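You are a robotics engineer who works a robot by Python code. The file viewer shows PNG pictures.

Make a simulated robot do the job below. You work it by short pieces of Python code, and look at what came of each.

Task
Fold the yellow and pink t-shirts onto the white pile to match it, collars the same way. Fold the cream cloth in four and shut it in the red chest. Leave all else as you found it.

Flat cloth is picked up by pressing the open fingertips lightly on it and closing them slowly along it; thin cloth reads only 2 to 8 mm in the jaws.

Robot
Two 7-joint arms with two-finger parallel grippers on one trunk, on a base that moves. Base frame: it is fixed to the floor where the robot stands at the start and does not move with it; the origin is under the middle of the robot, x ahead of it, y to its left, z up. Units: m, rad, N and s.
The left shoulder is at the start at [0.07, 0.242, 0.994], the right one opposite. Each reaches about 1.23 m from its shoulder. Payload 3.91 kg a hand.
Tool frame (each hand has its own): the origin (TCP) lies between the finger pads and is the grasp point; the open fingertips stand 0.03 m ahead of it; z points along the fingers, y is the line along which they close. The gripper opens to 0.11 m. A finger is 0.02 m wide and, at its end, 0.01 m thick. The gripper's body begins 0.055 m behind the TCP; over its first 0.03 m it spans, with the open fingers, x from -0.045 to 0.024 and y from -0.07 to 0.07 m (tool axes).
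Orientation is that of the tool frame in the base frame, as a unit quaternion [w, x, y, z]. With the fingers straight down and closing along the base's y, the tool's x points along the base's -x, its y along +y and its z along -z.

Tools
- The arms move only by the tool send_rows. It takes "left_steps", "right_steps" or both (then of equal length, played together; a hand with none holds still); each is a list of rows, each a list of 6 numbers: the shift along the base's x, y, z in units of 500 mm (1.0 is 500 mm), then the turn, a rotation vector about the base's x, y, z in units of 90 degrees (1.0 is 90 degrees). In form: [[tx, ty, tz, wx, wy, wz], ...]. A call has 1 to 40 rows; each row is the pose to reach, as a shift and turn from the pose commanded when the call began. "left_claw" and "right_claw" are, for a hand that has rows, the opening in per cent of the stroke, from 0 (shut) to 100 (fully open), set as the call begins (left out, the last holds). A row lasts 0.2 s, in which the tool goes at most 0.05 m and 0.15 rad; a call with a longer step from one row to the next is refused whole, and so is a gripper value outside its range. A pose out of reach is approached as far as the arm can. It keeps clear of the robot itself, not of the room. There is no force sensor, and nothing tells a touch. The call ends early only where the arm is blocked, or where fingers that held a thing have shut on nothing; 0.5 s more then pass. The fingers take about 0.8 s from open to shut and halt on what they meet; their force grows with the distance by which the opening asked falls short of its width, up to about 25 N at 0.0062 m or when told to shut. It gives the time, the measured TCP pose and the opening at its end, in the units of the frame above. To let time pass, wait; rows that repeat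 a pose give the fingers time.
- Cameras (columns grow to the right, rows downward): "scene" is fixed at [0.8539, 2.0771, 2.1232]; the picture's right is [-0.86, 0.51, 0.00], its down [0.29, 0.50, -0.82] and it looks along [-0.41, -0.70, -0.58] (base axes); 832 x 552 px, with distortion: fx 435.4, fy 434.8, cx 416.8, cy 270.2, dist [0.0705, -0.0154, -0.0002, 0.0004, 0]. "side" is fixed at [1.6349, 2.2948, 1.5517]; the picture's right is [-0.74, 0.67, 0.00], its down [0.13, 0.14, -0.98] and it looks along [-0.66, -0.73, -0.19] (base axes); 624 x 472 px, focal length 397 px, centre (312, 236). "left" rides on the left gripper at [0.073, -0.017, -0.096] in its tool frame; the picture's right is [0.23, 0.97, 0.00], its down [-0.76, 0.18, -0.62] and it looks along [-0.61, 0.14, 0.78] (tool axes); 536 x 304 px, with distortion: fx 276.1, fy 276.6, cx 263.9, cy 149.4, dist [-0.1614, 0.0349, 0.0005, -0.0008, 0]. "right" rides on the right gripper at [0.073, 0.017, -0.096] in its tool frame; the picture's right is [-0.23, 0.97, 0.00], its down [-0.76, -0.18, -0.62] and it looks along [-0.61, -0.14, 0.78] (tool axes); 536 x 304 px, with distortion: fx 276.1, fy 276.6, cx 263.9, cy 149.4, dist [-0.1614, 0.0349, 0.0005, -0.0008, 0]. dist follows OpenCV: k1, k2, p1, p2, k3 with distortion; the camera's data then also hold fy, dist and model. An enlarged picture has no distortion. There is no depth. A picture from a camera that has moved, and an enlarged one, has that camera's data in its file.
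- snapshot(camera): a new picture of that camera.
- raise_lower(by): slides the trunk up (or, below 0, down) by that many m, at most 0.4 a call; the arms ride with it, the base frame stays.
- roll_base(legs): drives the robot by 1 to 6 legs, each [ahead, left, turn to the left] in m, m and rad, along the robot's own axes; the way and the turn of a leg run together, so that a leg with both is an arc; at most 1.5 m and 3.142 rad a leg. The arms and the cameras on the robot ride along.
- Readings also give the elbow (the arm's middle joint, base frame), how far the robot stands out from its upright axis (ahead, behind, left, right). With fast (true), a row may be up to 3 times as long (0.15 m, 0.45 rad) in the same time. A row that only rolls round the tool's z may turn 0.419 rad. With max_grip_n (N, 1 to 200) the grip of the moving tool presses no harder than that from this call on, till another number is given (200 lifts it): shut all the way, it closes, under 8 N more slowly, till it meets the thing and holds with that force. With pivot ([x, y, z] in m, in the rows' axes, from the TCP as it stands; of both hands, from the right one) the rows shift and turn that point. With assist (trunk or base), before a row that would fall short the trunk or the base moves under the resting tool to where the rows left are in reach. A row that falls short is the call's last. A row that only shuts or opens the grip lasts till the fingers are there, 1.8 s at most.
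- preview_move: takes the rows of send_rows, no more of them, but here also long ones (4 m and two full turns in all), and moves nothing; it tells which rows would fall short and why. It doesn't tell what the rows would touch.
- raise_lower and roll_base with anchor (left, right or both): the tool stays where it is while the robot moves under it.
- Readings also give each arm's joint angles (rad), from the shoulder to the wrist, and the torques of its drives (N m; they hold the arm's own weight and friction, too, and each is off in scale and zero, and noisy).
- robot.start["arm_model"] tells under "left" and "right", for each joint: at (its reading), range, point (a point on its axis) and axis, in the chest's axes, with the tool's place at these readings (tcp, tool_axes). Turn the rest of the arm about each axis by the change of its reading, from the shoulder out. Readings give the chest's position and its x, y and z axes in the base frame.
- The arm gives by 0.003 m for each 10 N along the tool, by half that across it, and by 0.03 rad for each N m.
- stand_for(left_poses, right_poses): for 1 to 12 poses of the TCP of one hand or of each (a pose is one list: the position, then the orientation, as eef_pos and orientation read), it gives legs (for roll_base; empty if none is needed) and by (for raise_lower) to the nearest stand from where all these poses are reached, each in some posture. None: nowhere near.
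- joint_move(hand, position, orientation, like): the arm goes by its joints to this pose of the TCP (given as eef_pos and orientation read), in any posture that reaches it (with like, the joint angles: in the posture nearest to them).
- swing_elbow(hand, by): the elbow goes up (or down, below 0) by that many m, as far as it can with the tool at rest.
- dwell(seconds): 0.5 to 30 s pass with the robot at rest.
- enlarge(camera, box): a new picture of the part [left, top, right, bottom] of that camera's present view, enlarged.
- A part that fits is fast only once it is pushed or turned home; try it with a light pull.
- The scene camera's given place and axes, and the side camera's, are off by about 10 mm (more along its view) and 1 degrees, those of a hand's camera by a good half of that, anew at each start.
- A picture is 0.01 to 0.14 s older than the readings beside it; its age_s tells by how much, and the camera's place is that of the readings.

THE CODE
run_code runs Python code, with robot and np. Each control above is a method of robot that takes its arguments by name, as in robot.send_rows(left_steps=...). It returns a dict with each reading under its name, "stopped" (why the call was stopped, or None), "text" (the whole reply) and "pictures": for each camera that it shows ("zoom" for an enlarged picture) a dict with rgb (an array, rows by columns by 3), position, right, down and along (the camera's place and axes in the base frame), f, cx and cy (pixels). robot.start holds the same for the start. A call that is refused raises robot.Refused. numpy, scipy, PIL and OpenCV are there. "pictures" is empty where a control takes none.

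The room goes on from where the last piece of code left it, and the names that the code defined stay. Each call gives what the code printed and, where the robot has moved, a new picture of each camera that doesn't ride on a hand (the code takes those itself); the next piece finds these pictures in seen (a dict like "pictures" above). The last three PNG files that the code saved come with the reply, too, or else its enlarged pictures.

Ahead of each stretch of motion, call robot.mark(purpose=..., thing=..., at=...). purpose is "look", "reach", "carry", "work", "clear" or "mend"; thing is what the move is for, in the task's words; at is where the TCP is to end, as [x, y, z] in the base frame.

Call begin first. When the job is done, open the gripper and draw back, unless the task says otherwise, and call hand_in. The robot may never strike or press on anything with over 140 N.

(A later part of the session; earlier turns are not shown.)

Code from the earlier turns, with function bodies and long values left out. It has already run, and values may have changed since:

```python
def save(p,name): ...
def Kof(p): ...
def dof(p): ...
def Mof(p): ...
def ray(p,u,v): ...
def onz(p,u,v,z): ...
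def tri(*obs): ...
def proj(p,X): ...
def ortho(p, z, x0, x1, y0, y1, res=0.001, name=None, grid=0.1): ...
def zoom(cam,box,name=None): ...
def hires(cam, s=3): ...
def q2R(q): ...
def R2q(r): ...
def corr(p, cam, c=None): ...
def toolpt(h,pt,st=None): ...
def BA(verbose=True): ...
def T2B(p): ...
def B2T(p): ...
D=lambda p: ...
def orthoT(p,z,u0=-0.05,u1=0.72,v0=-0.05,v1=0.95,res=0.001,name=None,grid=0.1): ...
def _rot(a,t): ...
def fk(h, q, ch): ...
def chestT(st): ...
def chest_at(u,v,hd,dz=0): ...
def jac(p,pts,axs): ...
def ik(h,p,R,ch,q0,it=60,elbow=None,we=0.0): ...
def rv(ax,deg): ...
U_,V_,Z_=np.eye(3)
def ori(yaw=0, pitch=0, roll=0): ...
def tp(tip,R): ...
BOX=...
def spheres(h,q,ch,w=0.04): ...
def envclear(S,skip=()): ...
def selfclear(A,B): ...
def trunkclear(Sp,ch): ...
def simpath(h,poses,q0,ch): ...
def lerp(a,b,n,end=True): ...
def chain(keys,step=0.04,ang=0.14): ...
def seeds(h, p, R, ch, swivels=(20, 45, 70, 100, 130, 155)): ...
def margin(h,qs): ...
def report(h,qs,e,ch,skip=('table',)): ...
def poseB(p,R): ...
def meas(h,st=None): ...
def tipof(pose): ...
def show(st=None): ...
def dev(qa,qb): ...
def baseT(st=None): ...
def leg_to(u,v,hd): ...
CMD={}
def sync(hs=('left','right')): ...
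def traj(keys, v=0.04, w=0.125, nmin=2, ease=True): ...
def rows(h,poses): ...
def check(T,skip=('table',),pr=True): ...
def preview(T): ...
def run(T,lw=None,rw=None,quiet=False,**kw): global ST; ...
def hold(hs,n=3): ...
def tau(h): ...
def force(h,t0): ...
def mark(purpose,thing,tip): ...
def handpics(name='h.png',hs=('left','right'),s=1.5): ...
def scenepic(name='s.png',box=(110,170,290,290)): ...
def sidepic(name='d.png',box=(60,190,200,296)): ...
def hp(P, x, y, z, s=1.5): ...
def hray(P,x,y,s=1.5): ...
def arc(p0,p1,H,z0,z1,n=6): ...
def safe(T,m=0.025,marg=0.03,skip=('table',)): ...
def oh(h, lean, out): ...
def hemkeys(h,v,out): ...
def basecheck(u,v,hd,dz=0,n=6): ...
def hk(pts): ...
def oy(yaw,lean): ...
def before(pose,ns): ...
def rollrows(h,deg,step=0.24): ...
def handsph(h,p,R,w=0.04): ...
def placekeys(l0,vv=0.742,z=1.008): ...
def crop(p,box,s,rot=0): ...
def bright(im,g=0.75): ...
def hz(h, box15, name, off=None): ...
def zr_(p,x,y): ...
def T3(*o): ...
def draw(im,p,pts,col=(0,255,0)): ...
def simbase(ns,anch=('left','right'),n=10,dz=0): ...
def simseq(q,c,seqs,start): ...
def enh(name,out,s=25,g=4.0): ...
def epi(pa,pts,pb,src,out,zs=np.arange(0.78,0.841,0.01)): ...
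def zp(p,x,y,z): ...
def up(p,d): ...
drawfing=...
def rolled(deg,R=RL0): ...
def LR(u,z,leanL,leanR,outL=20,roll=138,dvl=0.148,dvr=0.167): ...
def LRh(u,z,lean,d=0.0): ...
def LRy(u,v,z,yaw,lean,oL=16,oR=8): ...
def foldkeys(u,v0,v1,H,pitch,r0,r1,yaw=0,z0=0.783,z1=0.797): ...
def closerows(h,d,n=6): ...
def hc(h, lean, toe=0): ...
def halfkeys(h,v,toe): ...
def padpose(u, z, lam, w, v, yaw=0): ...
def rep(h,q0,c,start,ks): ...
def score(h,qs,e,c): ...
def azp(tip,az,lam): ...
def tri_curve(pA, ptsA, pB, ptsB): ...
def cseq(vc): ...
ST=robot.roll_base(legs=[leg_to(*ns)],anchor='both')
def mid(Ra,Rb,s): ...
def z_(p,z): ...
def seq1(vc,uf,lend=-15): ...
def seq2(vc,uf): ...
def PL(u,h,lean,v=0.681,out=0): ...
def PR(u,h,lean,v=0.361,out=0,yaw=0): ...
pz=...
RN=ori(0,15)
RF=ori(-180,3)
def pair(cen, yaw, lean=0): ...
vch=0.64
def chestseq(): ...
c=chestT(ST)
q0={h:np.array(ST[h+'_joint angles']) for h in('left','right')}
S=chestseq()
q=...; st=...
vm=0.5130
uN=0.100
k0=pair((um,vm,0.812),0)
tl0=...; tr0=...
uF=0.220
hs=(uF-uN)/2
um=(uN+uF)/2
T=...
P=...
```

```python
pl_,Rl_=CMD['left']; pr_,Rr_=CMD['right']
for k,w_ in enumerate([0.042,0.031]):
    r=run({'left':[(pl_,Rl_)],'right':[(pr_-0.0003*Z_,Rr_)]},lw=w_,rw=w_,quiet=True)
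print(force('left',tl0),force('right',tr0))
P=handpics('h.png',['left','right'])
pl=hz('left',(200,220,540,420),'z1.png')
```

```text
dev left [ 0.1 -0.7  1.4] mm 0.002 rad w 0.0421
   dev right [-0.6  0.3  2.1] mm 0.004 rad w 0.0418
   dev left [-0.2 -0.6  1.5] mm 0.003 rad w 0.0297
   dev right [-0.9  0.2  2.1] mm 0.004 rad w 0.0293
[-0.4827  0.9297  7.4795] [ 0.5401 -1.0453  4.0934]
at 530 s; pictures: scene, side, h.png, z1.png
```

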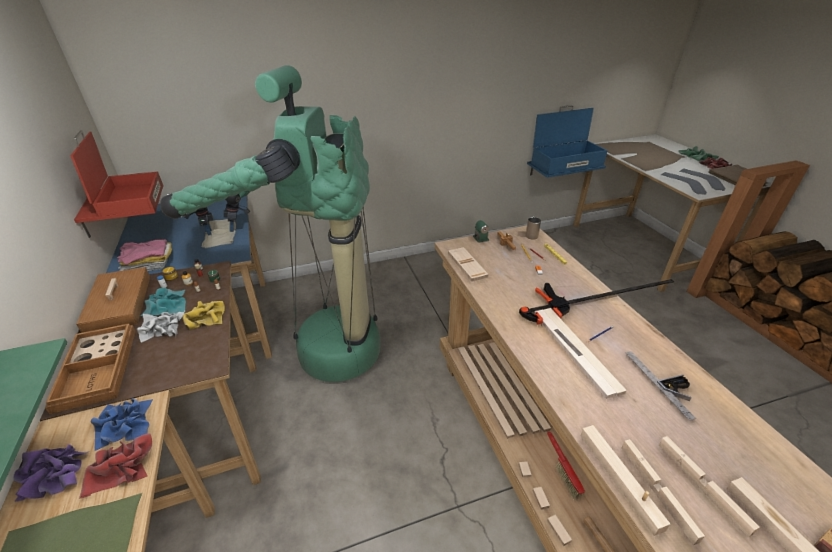

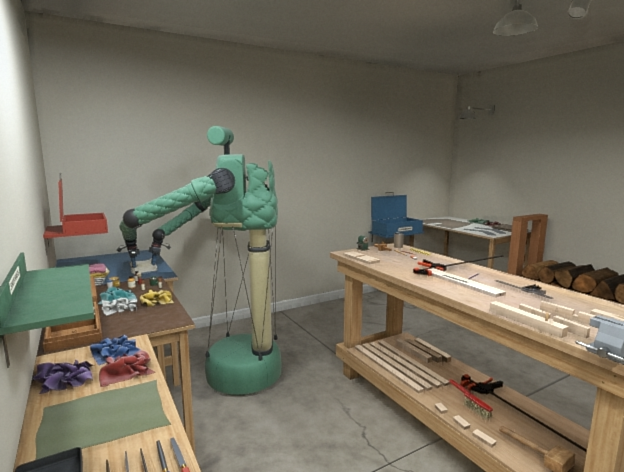

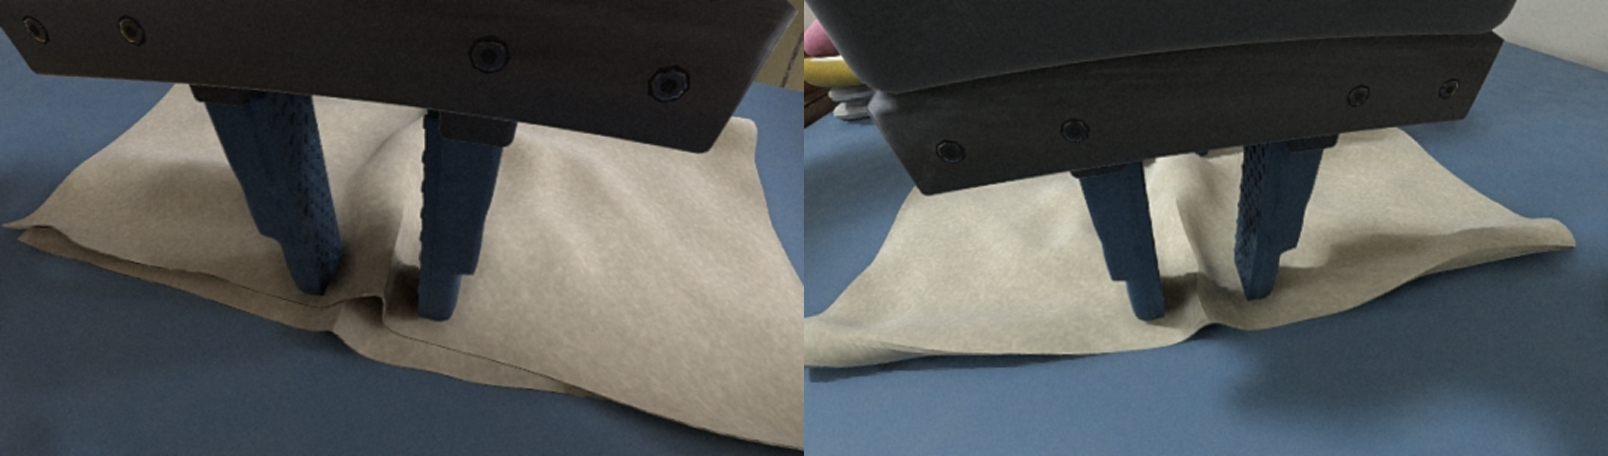

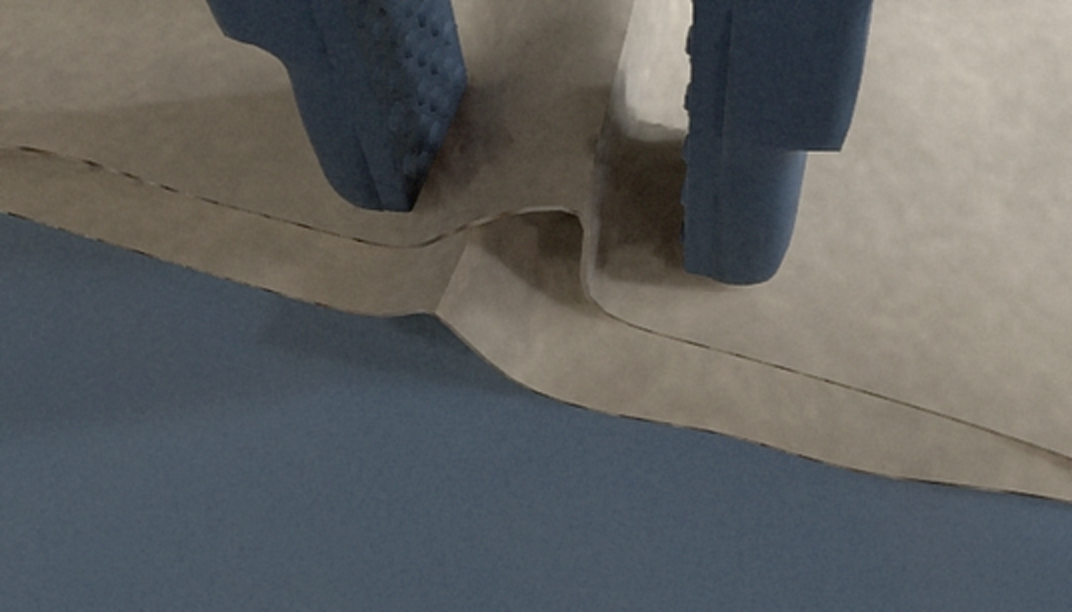

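```python
r=run({'left':[(pl_,Rl_)],'right':[(pr_-0.0003*Z_,Rr_)]},lw=0.018,rw=0.018,quiet=True)
r=run({'left':[(pl_,Rl_)]*4,'right':[(pr_-0.0003*Z_,Rr_)]*4},lw=0.0,rw=0.0)
P=handpics('h.png',['left','right'])
pl=hz('left',(200,220,540,420),'z1.png')
pr=hz('right',(1040,220,1380,420),'z2.png')
```

```text
dev left [ 0.  -0.9  1.4] mm 0.002 rad w 0.0171
   dev right [-0.7  0.1  2.1] mm 0.004 rad w 0.0169
t 532.5 stopped None
  left tip [0.2199 0.5125 0.7822] z [-0.05  0.   -1.  ] w 0.0112 elbow [0.23 0.98 1.2 ] q [1.197, 0.126, -1.805, 1.279, 1.321, -1.199, -1.487]
  right tip [0.0996 0.5132 0.784 ] z [ 0.26  0.   -0.97] w 0.002 elbow [-0.35  0.24  1.16] q [0.838, 0.901, -1.489, 1.951, 0.754, -1.094, 0.775]
   dev left [-0.3 -0.6  1.4] mm 0.005 rad w 0.0112
   dev right [-0.5  0.2  2.1] mm 0.003 rad w 0.002
at 533 s; pictures: scene, side, h.png, z1.png, z2.png
```

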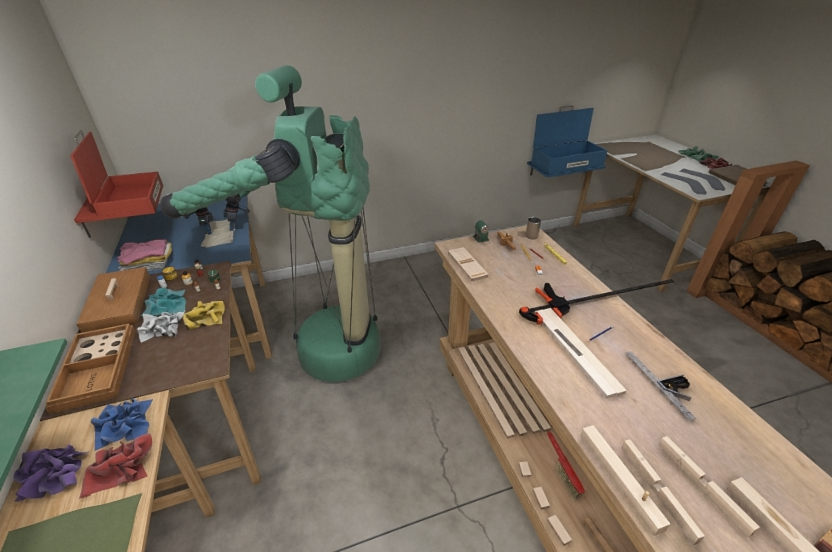

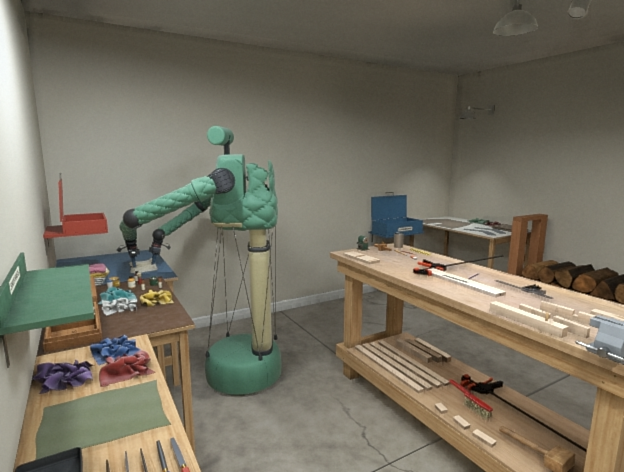

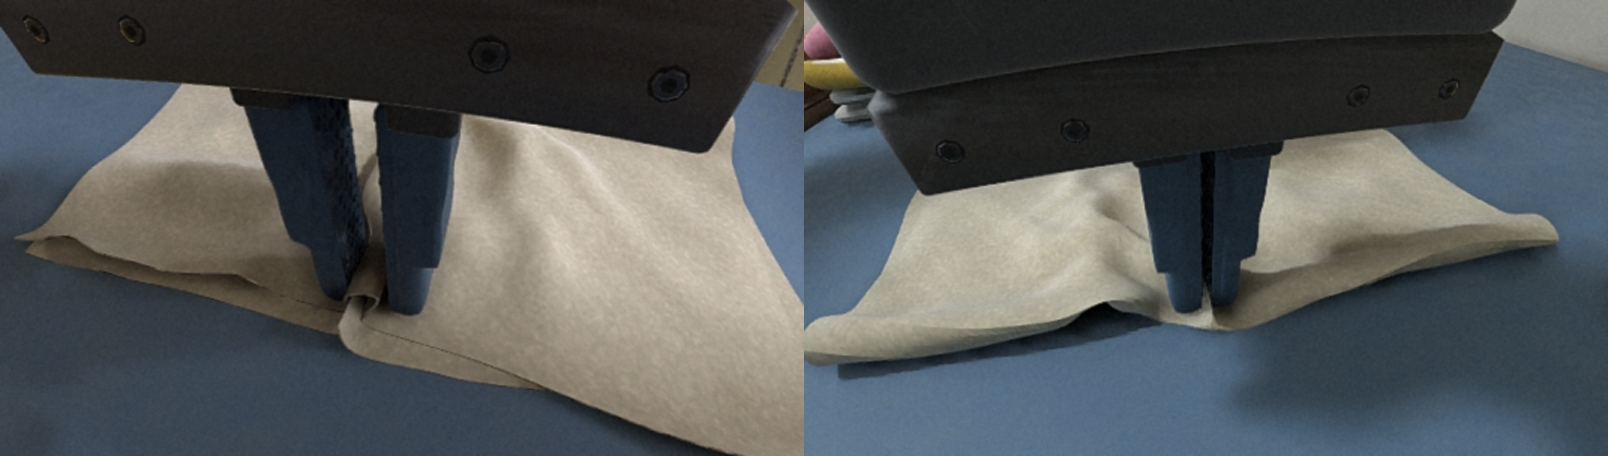

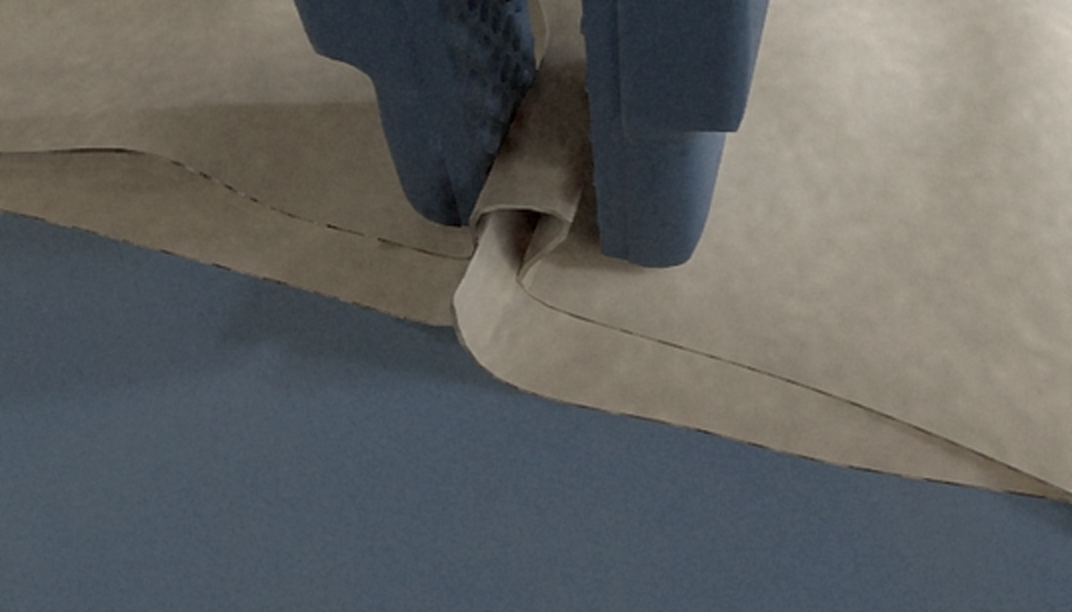

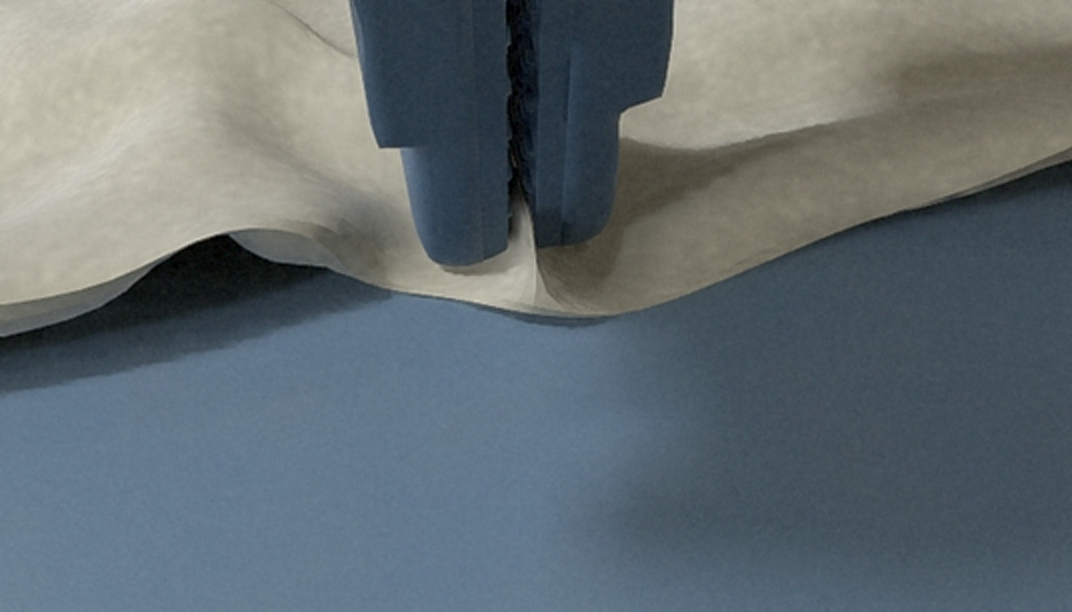

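```python
mark('work','cream cloth',(uF,vm,0.96))
k=pair((um,vm,0.815),0)
T=traj({h:[k[h]] for h in k},v=0.008,nmin=4)
r=run(T)
P=handpics('h.png',['left','right'])
pl=hz('left',(200,220,540,420),'z1.png')
pr=hz('right',(1040,220,1380,420),'z2.png')
```

```text
t 534.2 stopped None
  left tip [0.2198 0.5121 0.8151] z [-0.05  0.   -1.  ] w 0.0112 elbow [0.24 0.99 1.22] q [1.237, 0.143, -1.798, 1.332, 1.342, -1.227, -1.464]
  right tip [0.0991 0.5133 0.8166] z [ 0.26  0.   -0.96] w 0.002 elbow [-0.35  0.23  1.18] q [0.874, 0.923, -1.485, 2.004, 0.784, -1.133, 0.784]
   dev left [-0.3 -1.   0.1] mm 0.003 rad w 0.0112
   dev right [-1.   0.3  1.5] mm 0.005 rad w 0.002
at 534 s; pictures: scene, side, h.png, z1.png, z2.png
```

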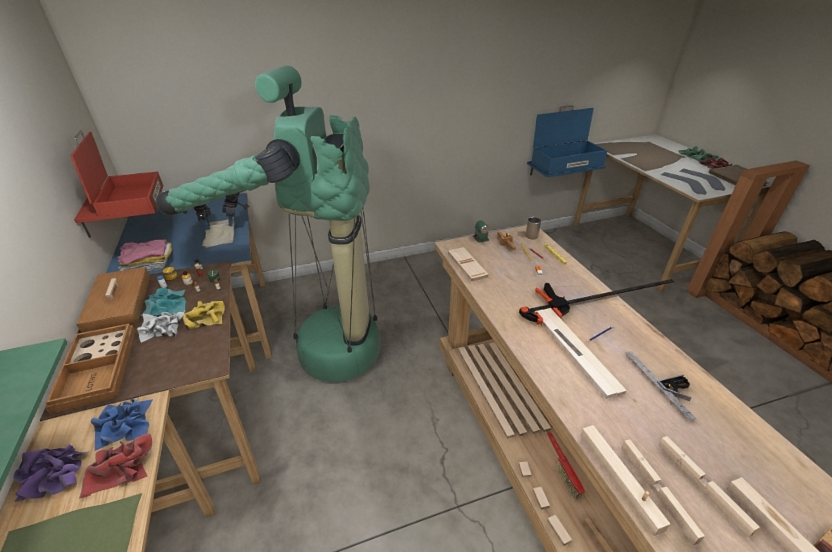

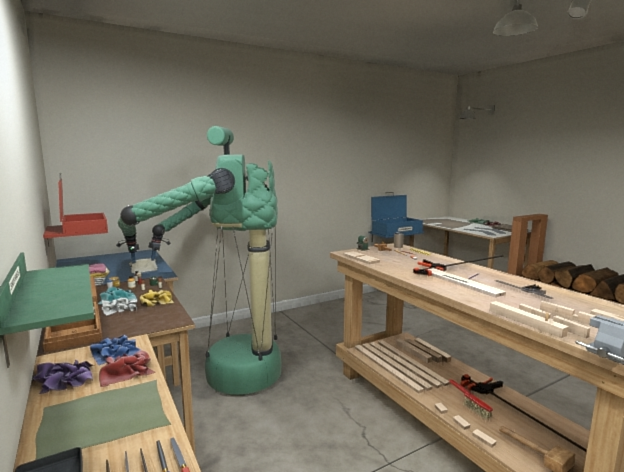

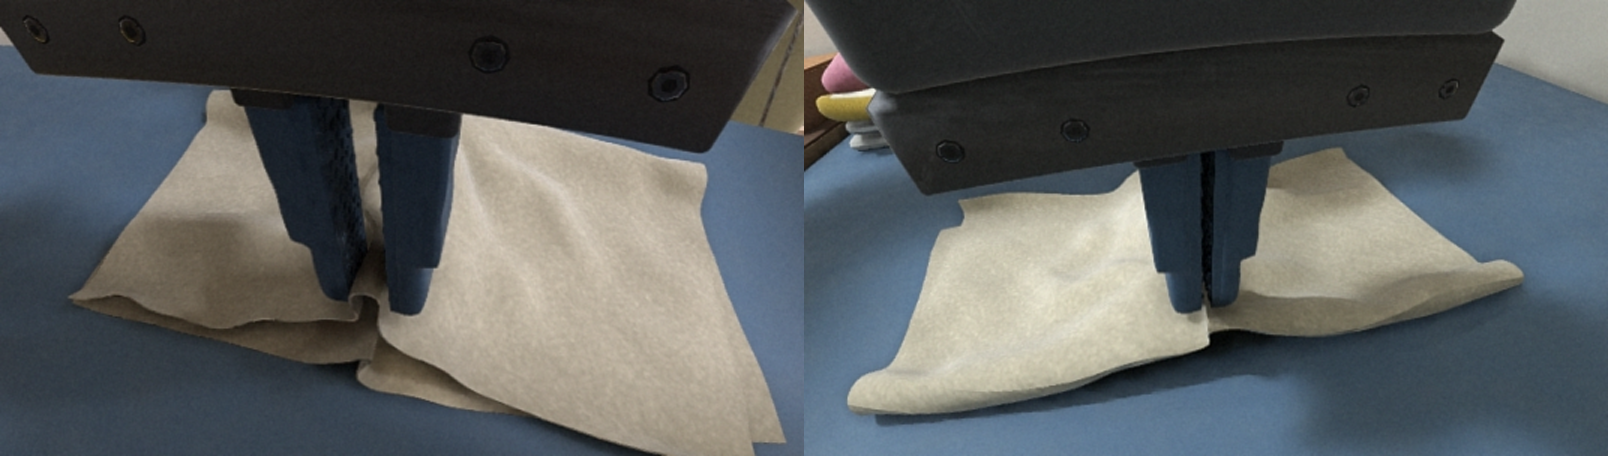

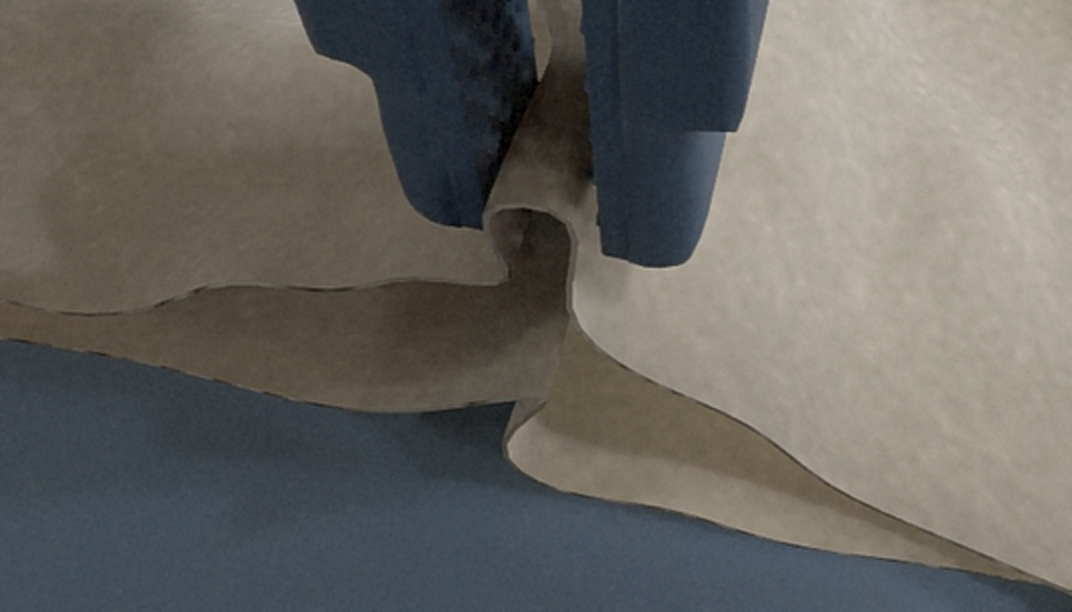

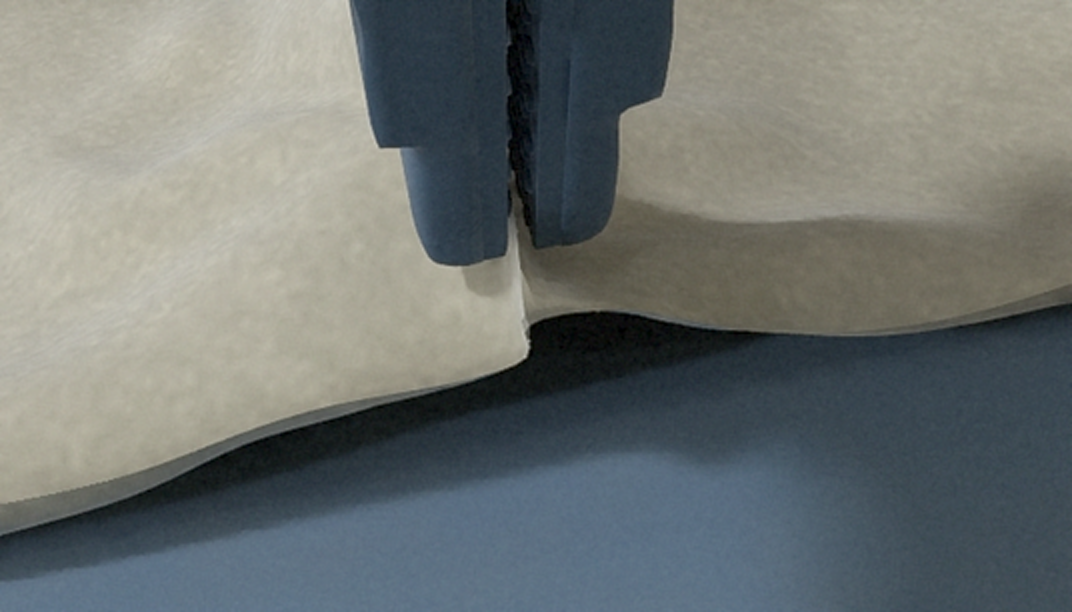

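```python
mark('mend','cream cloth',(uF,vm,0.784))
T=traj({'left':[tp((uF,vm,0.785),RF)],'right':[tp((uN,vm,0.787),RN)]},v=0.008,nmin=4)
r=run(T,quiet=True)
T=traj({'left':[tp((uF,vm,0.790),RF)]},v=0.008,nmin=3)
r=run(T,lw=0.04,quiet=True)
P=handpics('h.png',['left','right'])
pl=hz('left',(200,220,540,420),'z1.png')
pz=scenepic('s.png',(190,205,260,256))
```

```text
dev left [ 0.2 -0.1  0. ] mm 0.004 rad w 0.0112
   dev right [-0.8 -0.3  0.9] mm 0.005 rad w 0.002
   dev left [-0.1 -0.  -0.5] mm 0.004 rad w 0.0401
at 537 s; pictures: scene, side, h.png, z1.png, s.png
```

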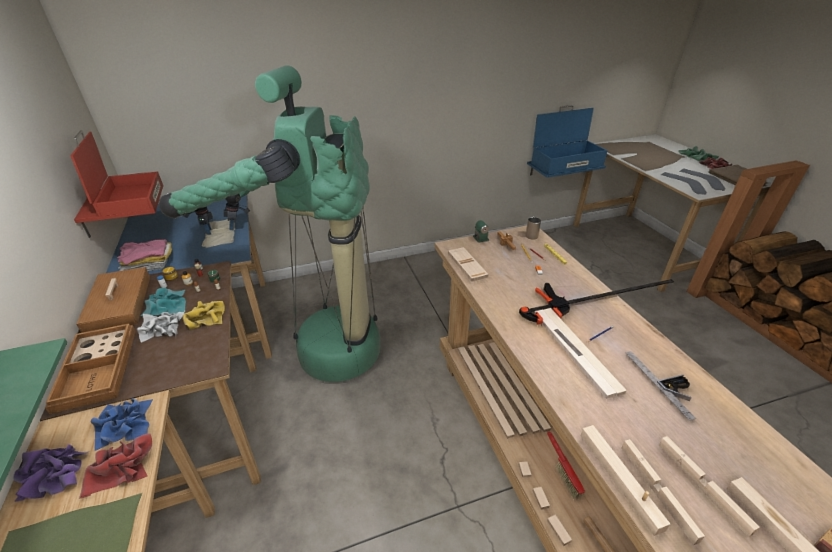

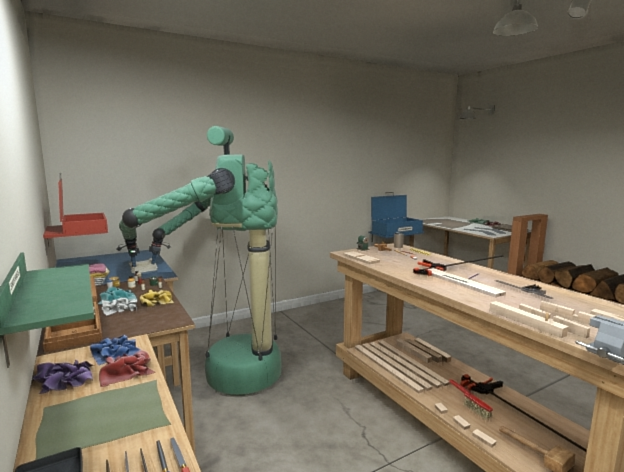

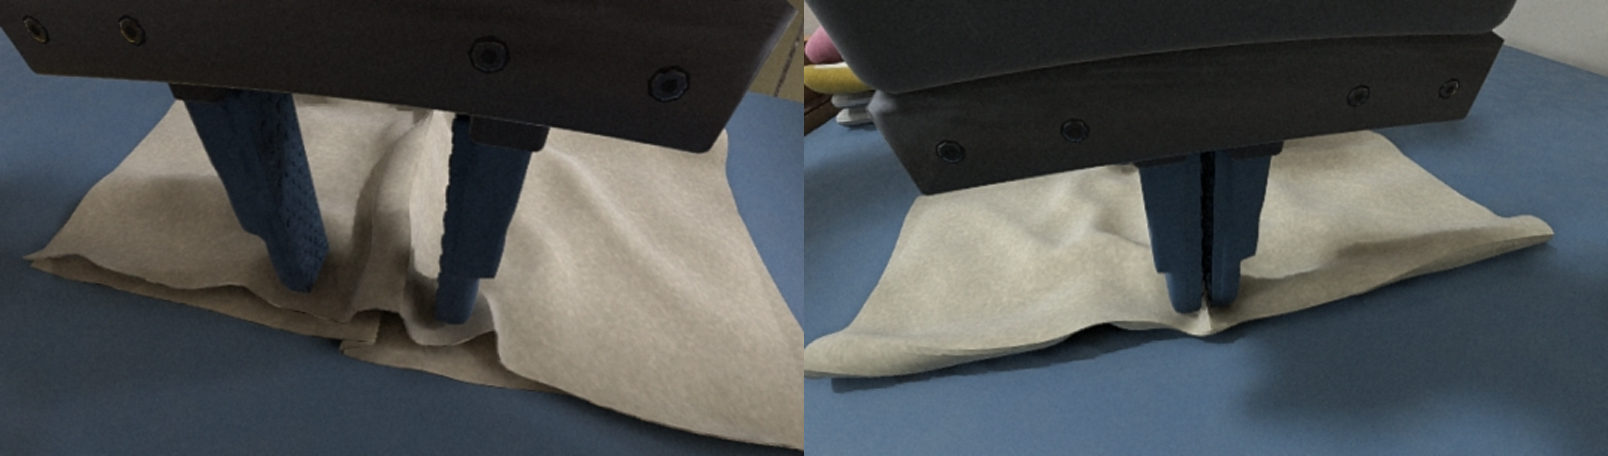

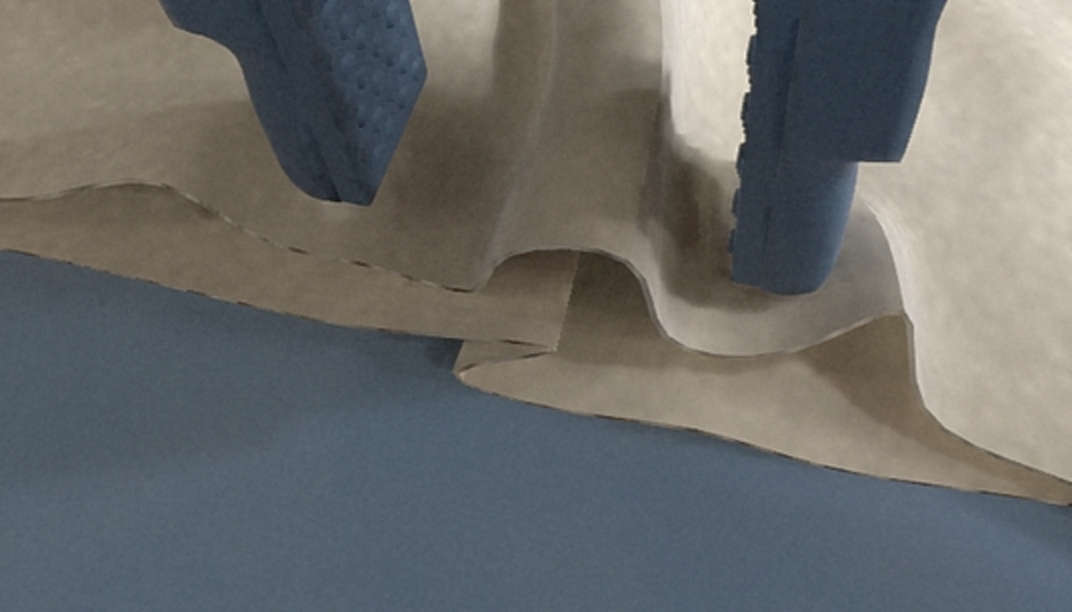

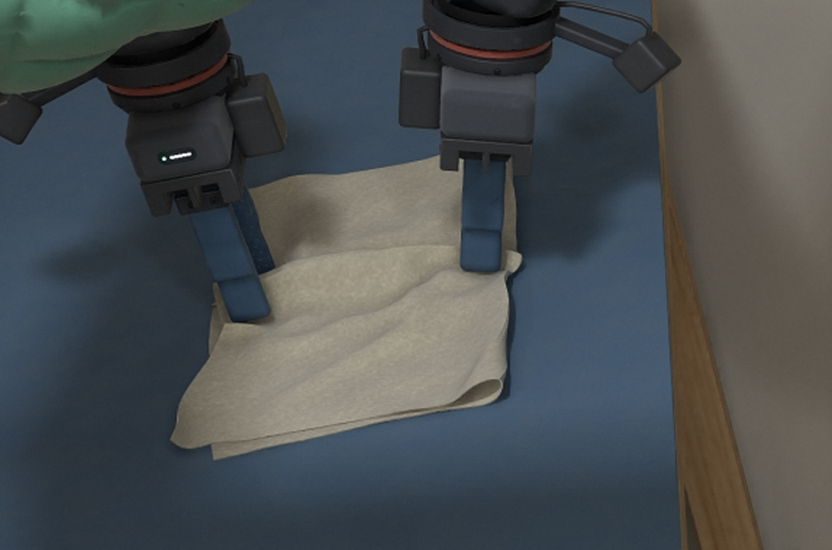

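```python
print('bottom edge',[zp(pl,x,y,0.78) for x,y in [(200,298),(400,335),(600,413),(800,462)]])
print('top edge',[zp(pl,x,y,0.783) for x,y in [(280,243),(470,290),(750,355)]])
uF2=0.229; vF=0.516
T=traj({'left':[tp((uF2,vF,0.790),RF),tp((uF2,vF,0.7803),RF)]},v=0.008,nmin=4)
r=run(T,quiet=True); print(force('left',tl0))
pl_,Rl_=CMD['left']
for w_ in (0.051,0.062):
    r=run({'left':[(pl_,Rl_)]},lw=w_,quiet=True)
print(force('left',tl0))
P=handpics('h.png',['left','right'])
pl=hz('left',(180,220,560,420),'z1.png')
```

```text
bottom edge [array([0.2382, 0.4753, 0.78  ]), array([0.2374, 0.4989, 0.78  ]), array([0.241 , 0.5227, 0.78  ]), array([0.2414, 0.5441, 0.78  ])]
top edge [array([0.2311, 0.4824, 0.783 ]), array([0.2318, 0.5054, 0.783 ]), array([0.2324, 0.5371, 0.783 ])]
   dev left [-0.1 -0.7  1.8] mm 0.003 rad w 0.0401
[ 0.0699 -0.2093  3.9655]
   dev left [ 0.4 -0.8  1.8] mm 0.003 rad w 0.0509
   dev left [ 0.  -0.7  1.9] mm 0.005 rad w 0.0617
[-0.2373  0.4907  7.1174]
at 539 s; pictures: scene, side, h.png, z1.png
```

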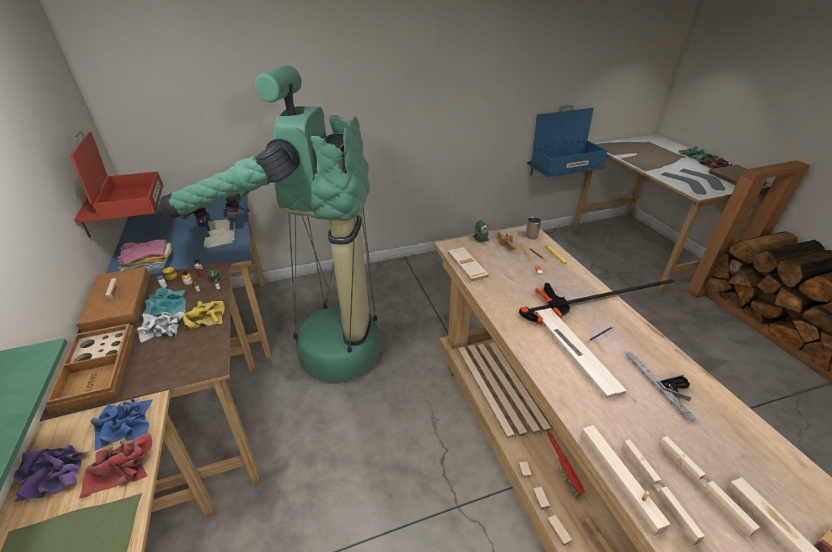

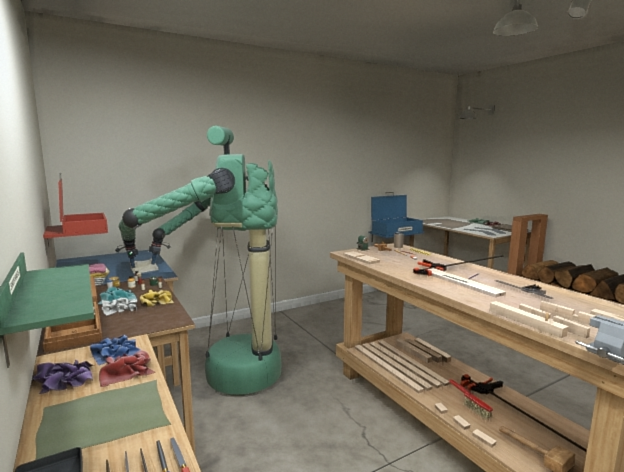

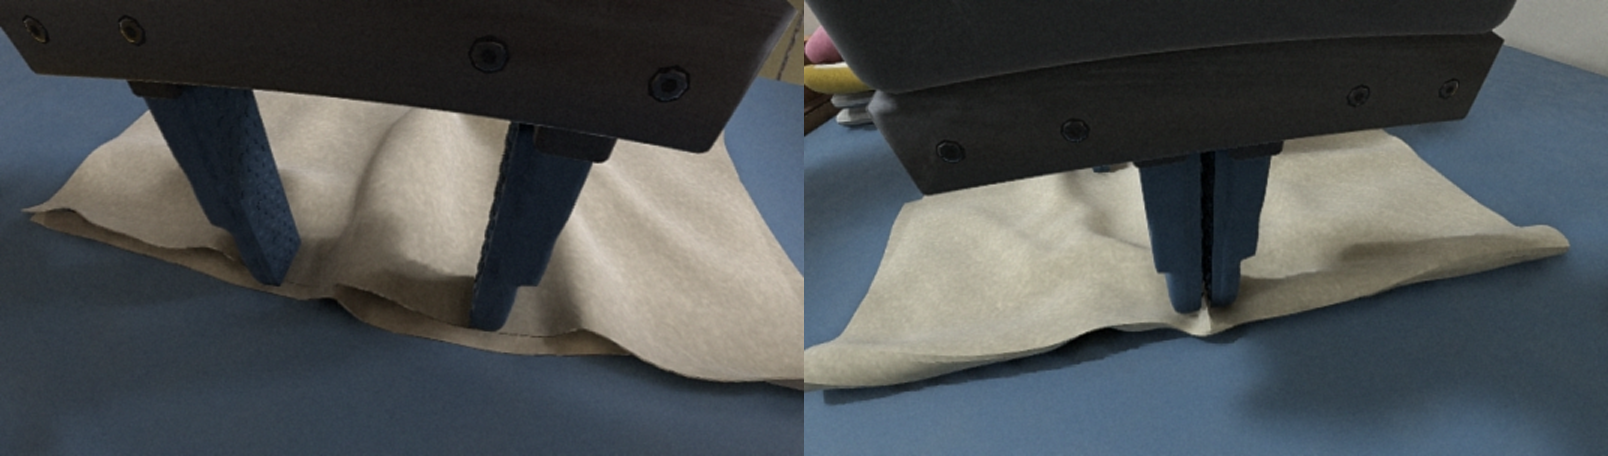

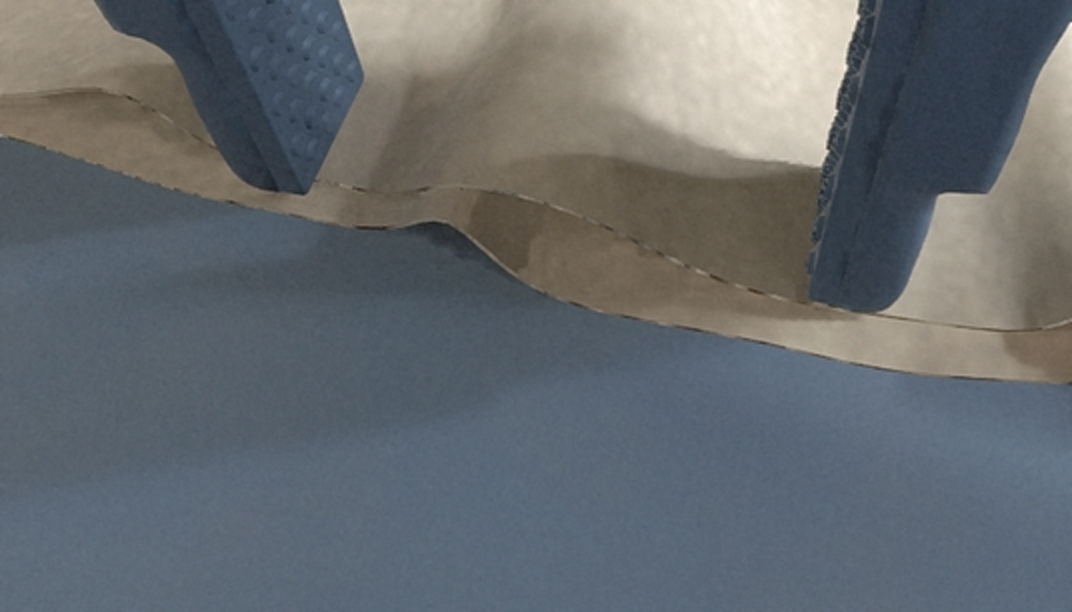

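```python
mark('reach','cream cloth',(uF2,vF,0.781))
for w_ in (0.050,0.038,0.026):
    r=run({'left':[(pl_,Rl_)]},lw=w_,quiet=True)
pl=hz('left',(180,200,560,400),'z1.png')
```

```text
dev left [ 0.1 -1.   1.8] mm 0.005 rad w 0.0495
   dev left [-0.  -0.5  1.8] mm 0.004 rad w 0.036
   dev left [ 0.2 -0.7  1.8] mm 0.005 rad w 0.0263
at 542 s; pictures: scene, side, z1.png
```

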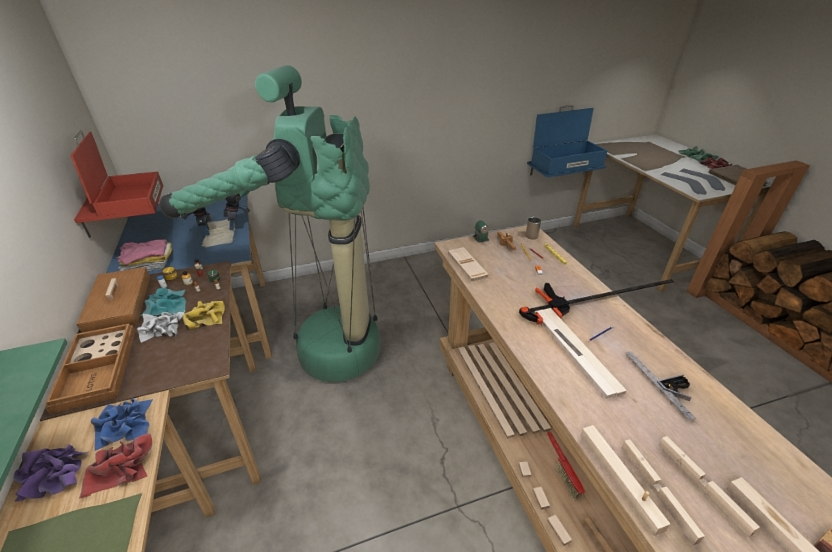

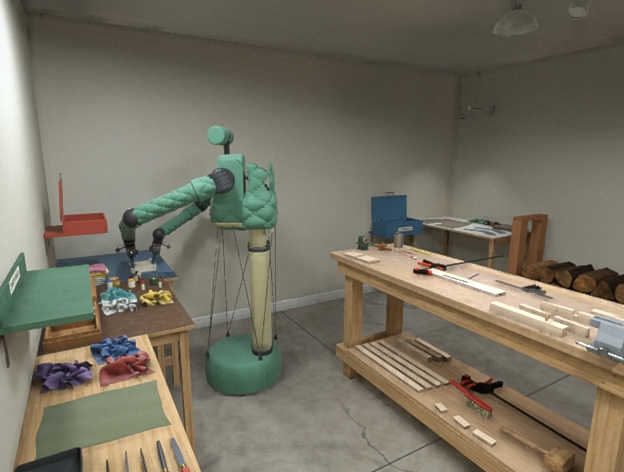

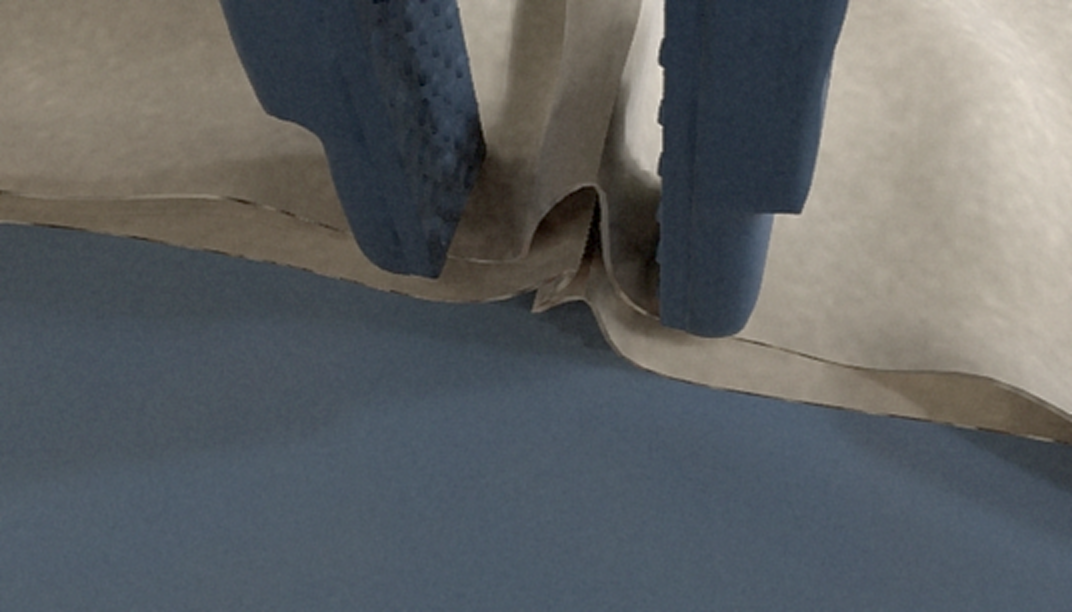

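```python
r=run({'left':[(pl_,Rl_)]},lw=0.015,quiet=True)
r=run({'left':[(pl_,Rl_)]*4},lw=0.0)
pl=hz('left',(180,200,560,400),'z1.png')
```

```text
dev left [ 0.2 -0.5  1.8] mm 0.006 rad w 0.0137
t 544.3 stopped None
  left tip [0.2295 0.5155 0.7821] z [-0.05 -0.   -1.  ] w 0.0034 elbow [0.24 0.99 1.2 ] q [1.201, 0.133, -1.808, 1.271, 1.33, -1.192, -1.501]
  right tip [0.0993 0.5127 0.7882] z [ 0.26  0.   -0.96] w 0.002 elbow [-0.35  0.24  1.16] q [0.845, 0.904, -1.491, 1.958, 0.757, -1.098, 0.777]
   dev left [ 0.4 -0.4  1.8] mm 0.004 rad w 0.0034
at 544 s; pictures: scene, side, z1.png
```

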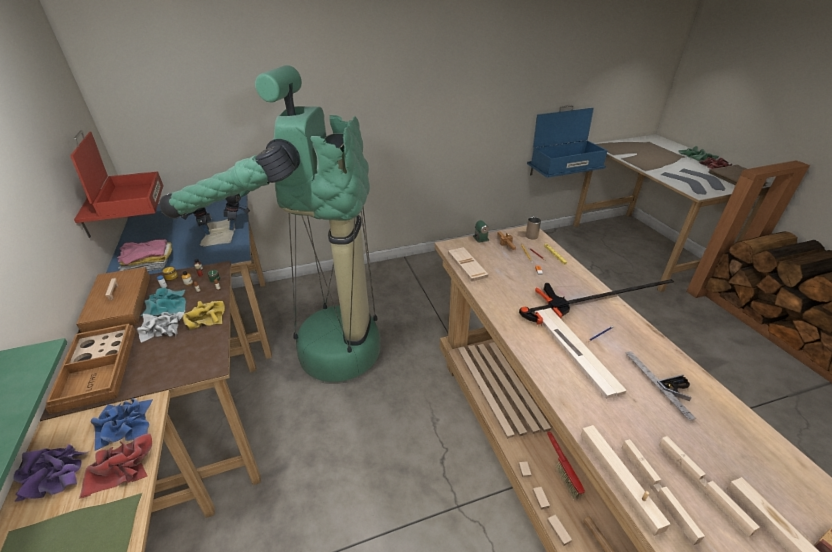

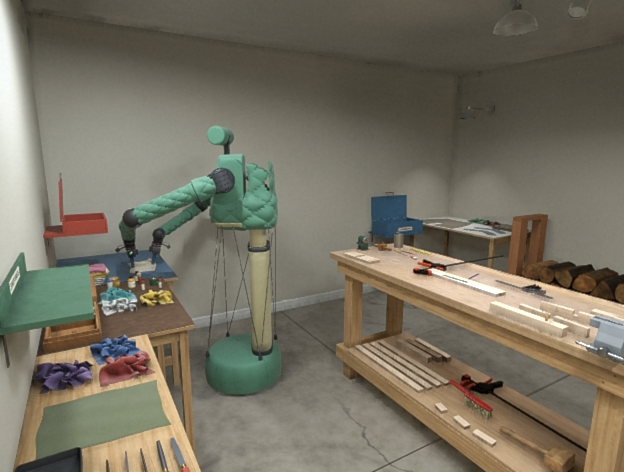

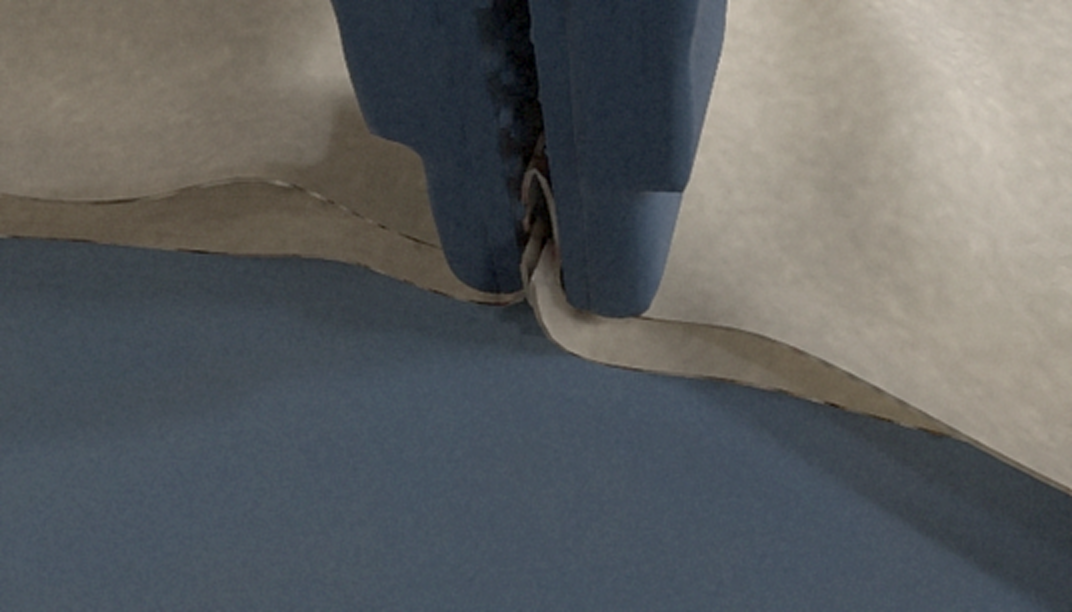

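```python
hs=0.064; um=0.1645; dzR=0.010
def pair(cen,yaw,lean=0,dz=dzR):
    Q=rv(V_,-lean)@rv(Z_,yaw); cen=np.array(cen,float)
    return {'left':tp(cen+Q@(hs*U_),Q@RF),'right':tp(cen-Q@(hs*U_)+Q@(dz*Z_),Q@RN)}
Ks=[pair((um,0.514,0.81),0.5,0,0.007),pair((um-0.01,0.514,0.955),0)]
T=traj({h:[k[h] for k in Ks] for h in('left','right')},v=0.018)
if safe(T,m=0.015):
    mark('work','cream cloth',(0.22,0.514,0.955))
    r=run(T)
    P=handpics('h.png',['left','right'])
    pz=scenepic('s.png',(185,195,265,248))
    psd=sidepic('d.png',(120,235,180,280))
```

```text
left 12 rows err 0.000 marg 0.54 j2 shelf 0.038 cfront 0.043 trunk 0.21 elbow v 0.98..1.00 z 1.20..1.29 q [ 1.37  0.2  -1.72  1.49  1.43 -1.36 -1.4 ] handtable 0.052
right 12 rows err 0.000 marg 0.33 j4 rwall 0.137 shelf 0.254 trunk 0.28 elbow v 0.20..0.23 z 1.17..1.24 q [ 1.01  1.   -1.4   2.19  0.97 -1.31  0.79] handtable 0.057
arms apart 0.056 at row 5
t 547.1 stopped None
  left tip [0.2182 0.5138 0.955 ] z [-0.06  0.   -1.  ] w 0.0034 elbow [0.27 1.01 1.29] q [1.37, 0.199, -1.723, 1.496, 1.435, -1.354, -1.401]
  right tip [0.0899 0.5139 0.9657] z [ 0.26 -0.   -0.97] w 0.002 elbow [-0.36  0.2   1.24] q [1.019, 1.002, -1.408, 2.196, 0.955, -1.309, 0.799]
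   dev left [-0.1 -0.2 -0.1] mm 0.006 rad w 0.0034
   dev right [-0.7 -0.   0.7] mm 0.004 rad w 0.002
at 548 s; pictures: scene, side, h.png, s.png, d.png
```

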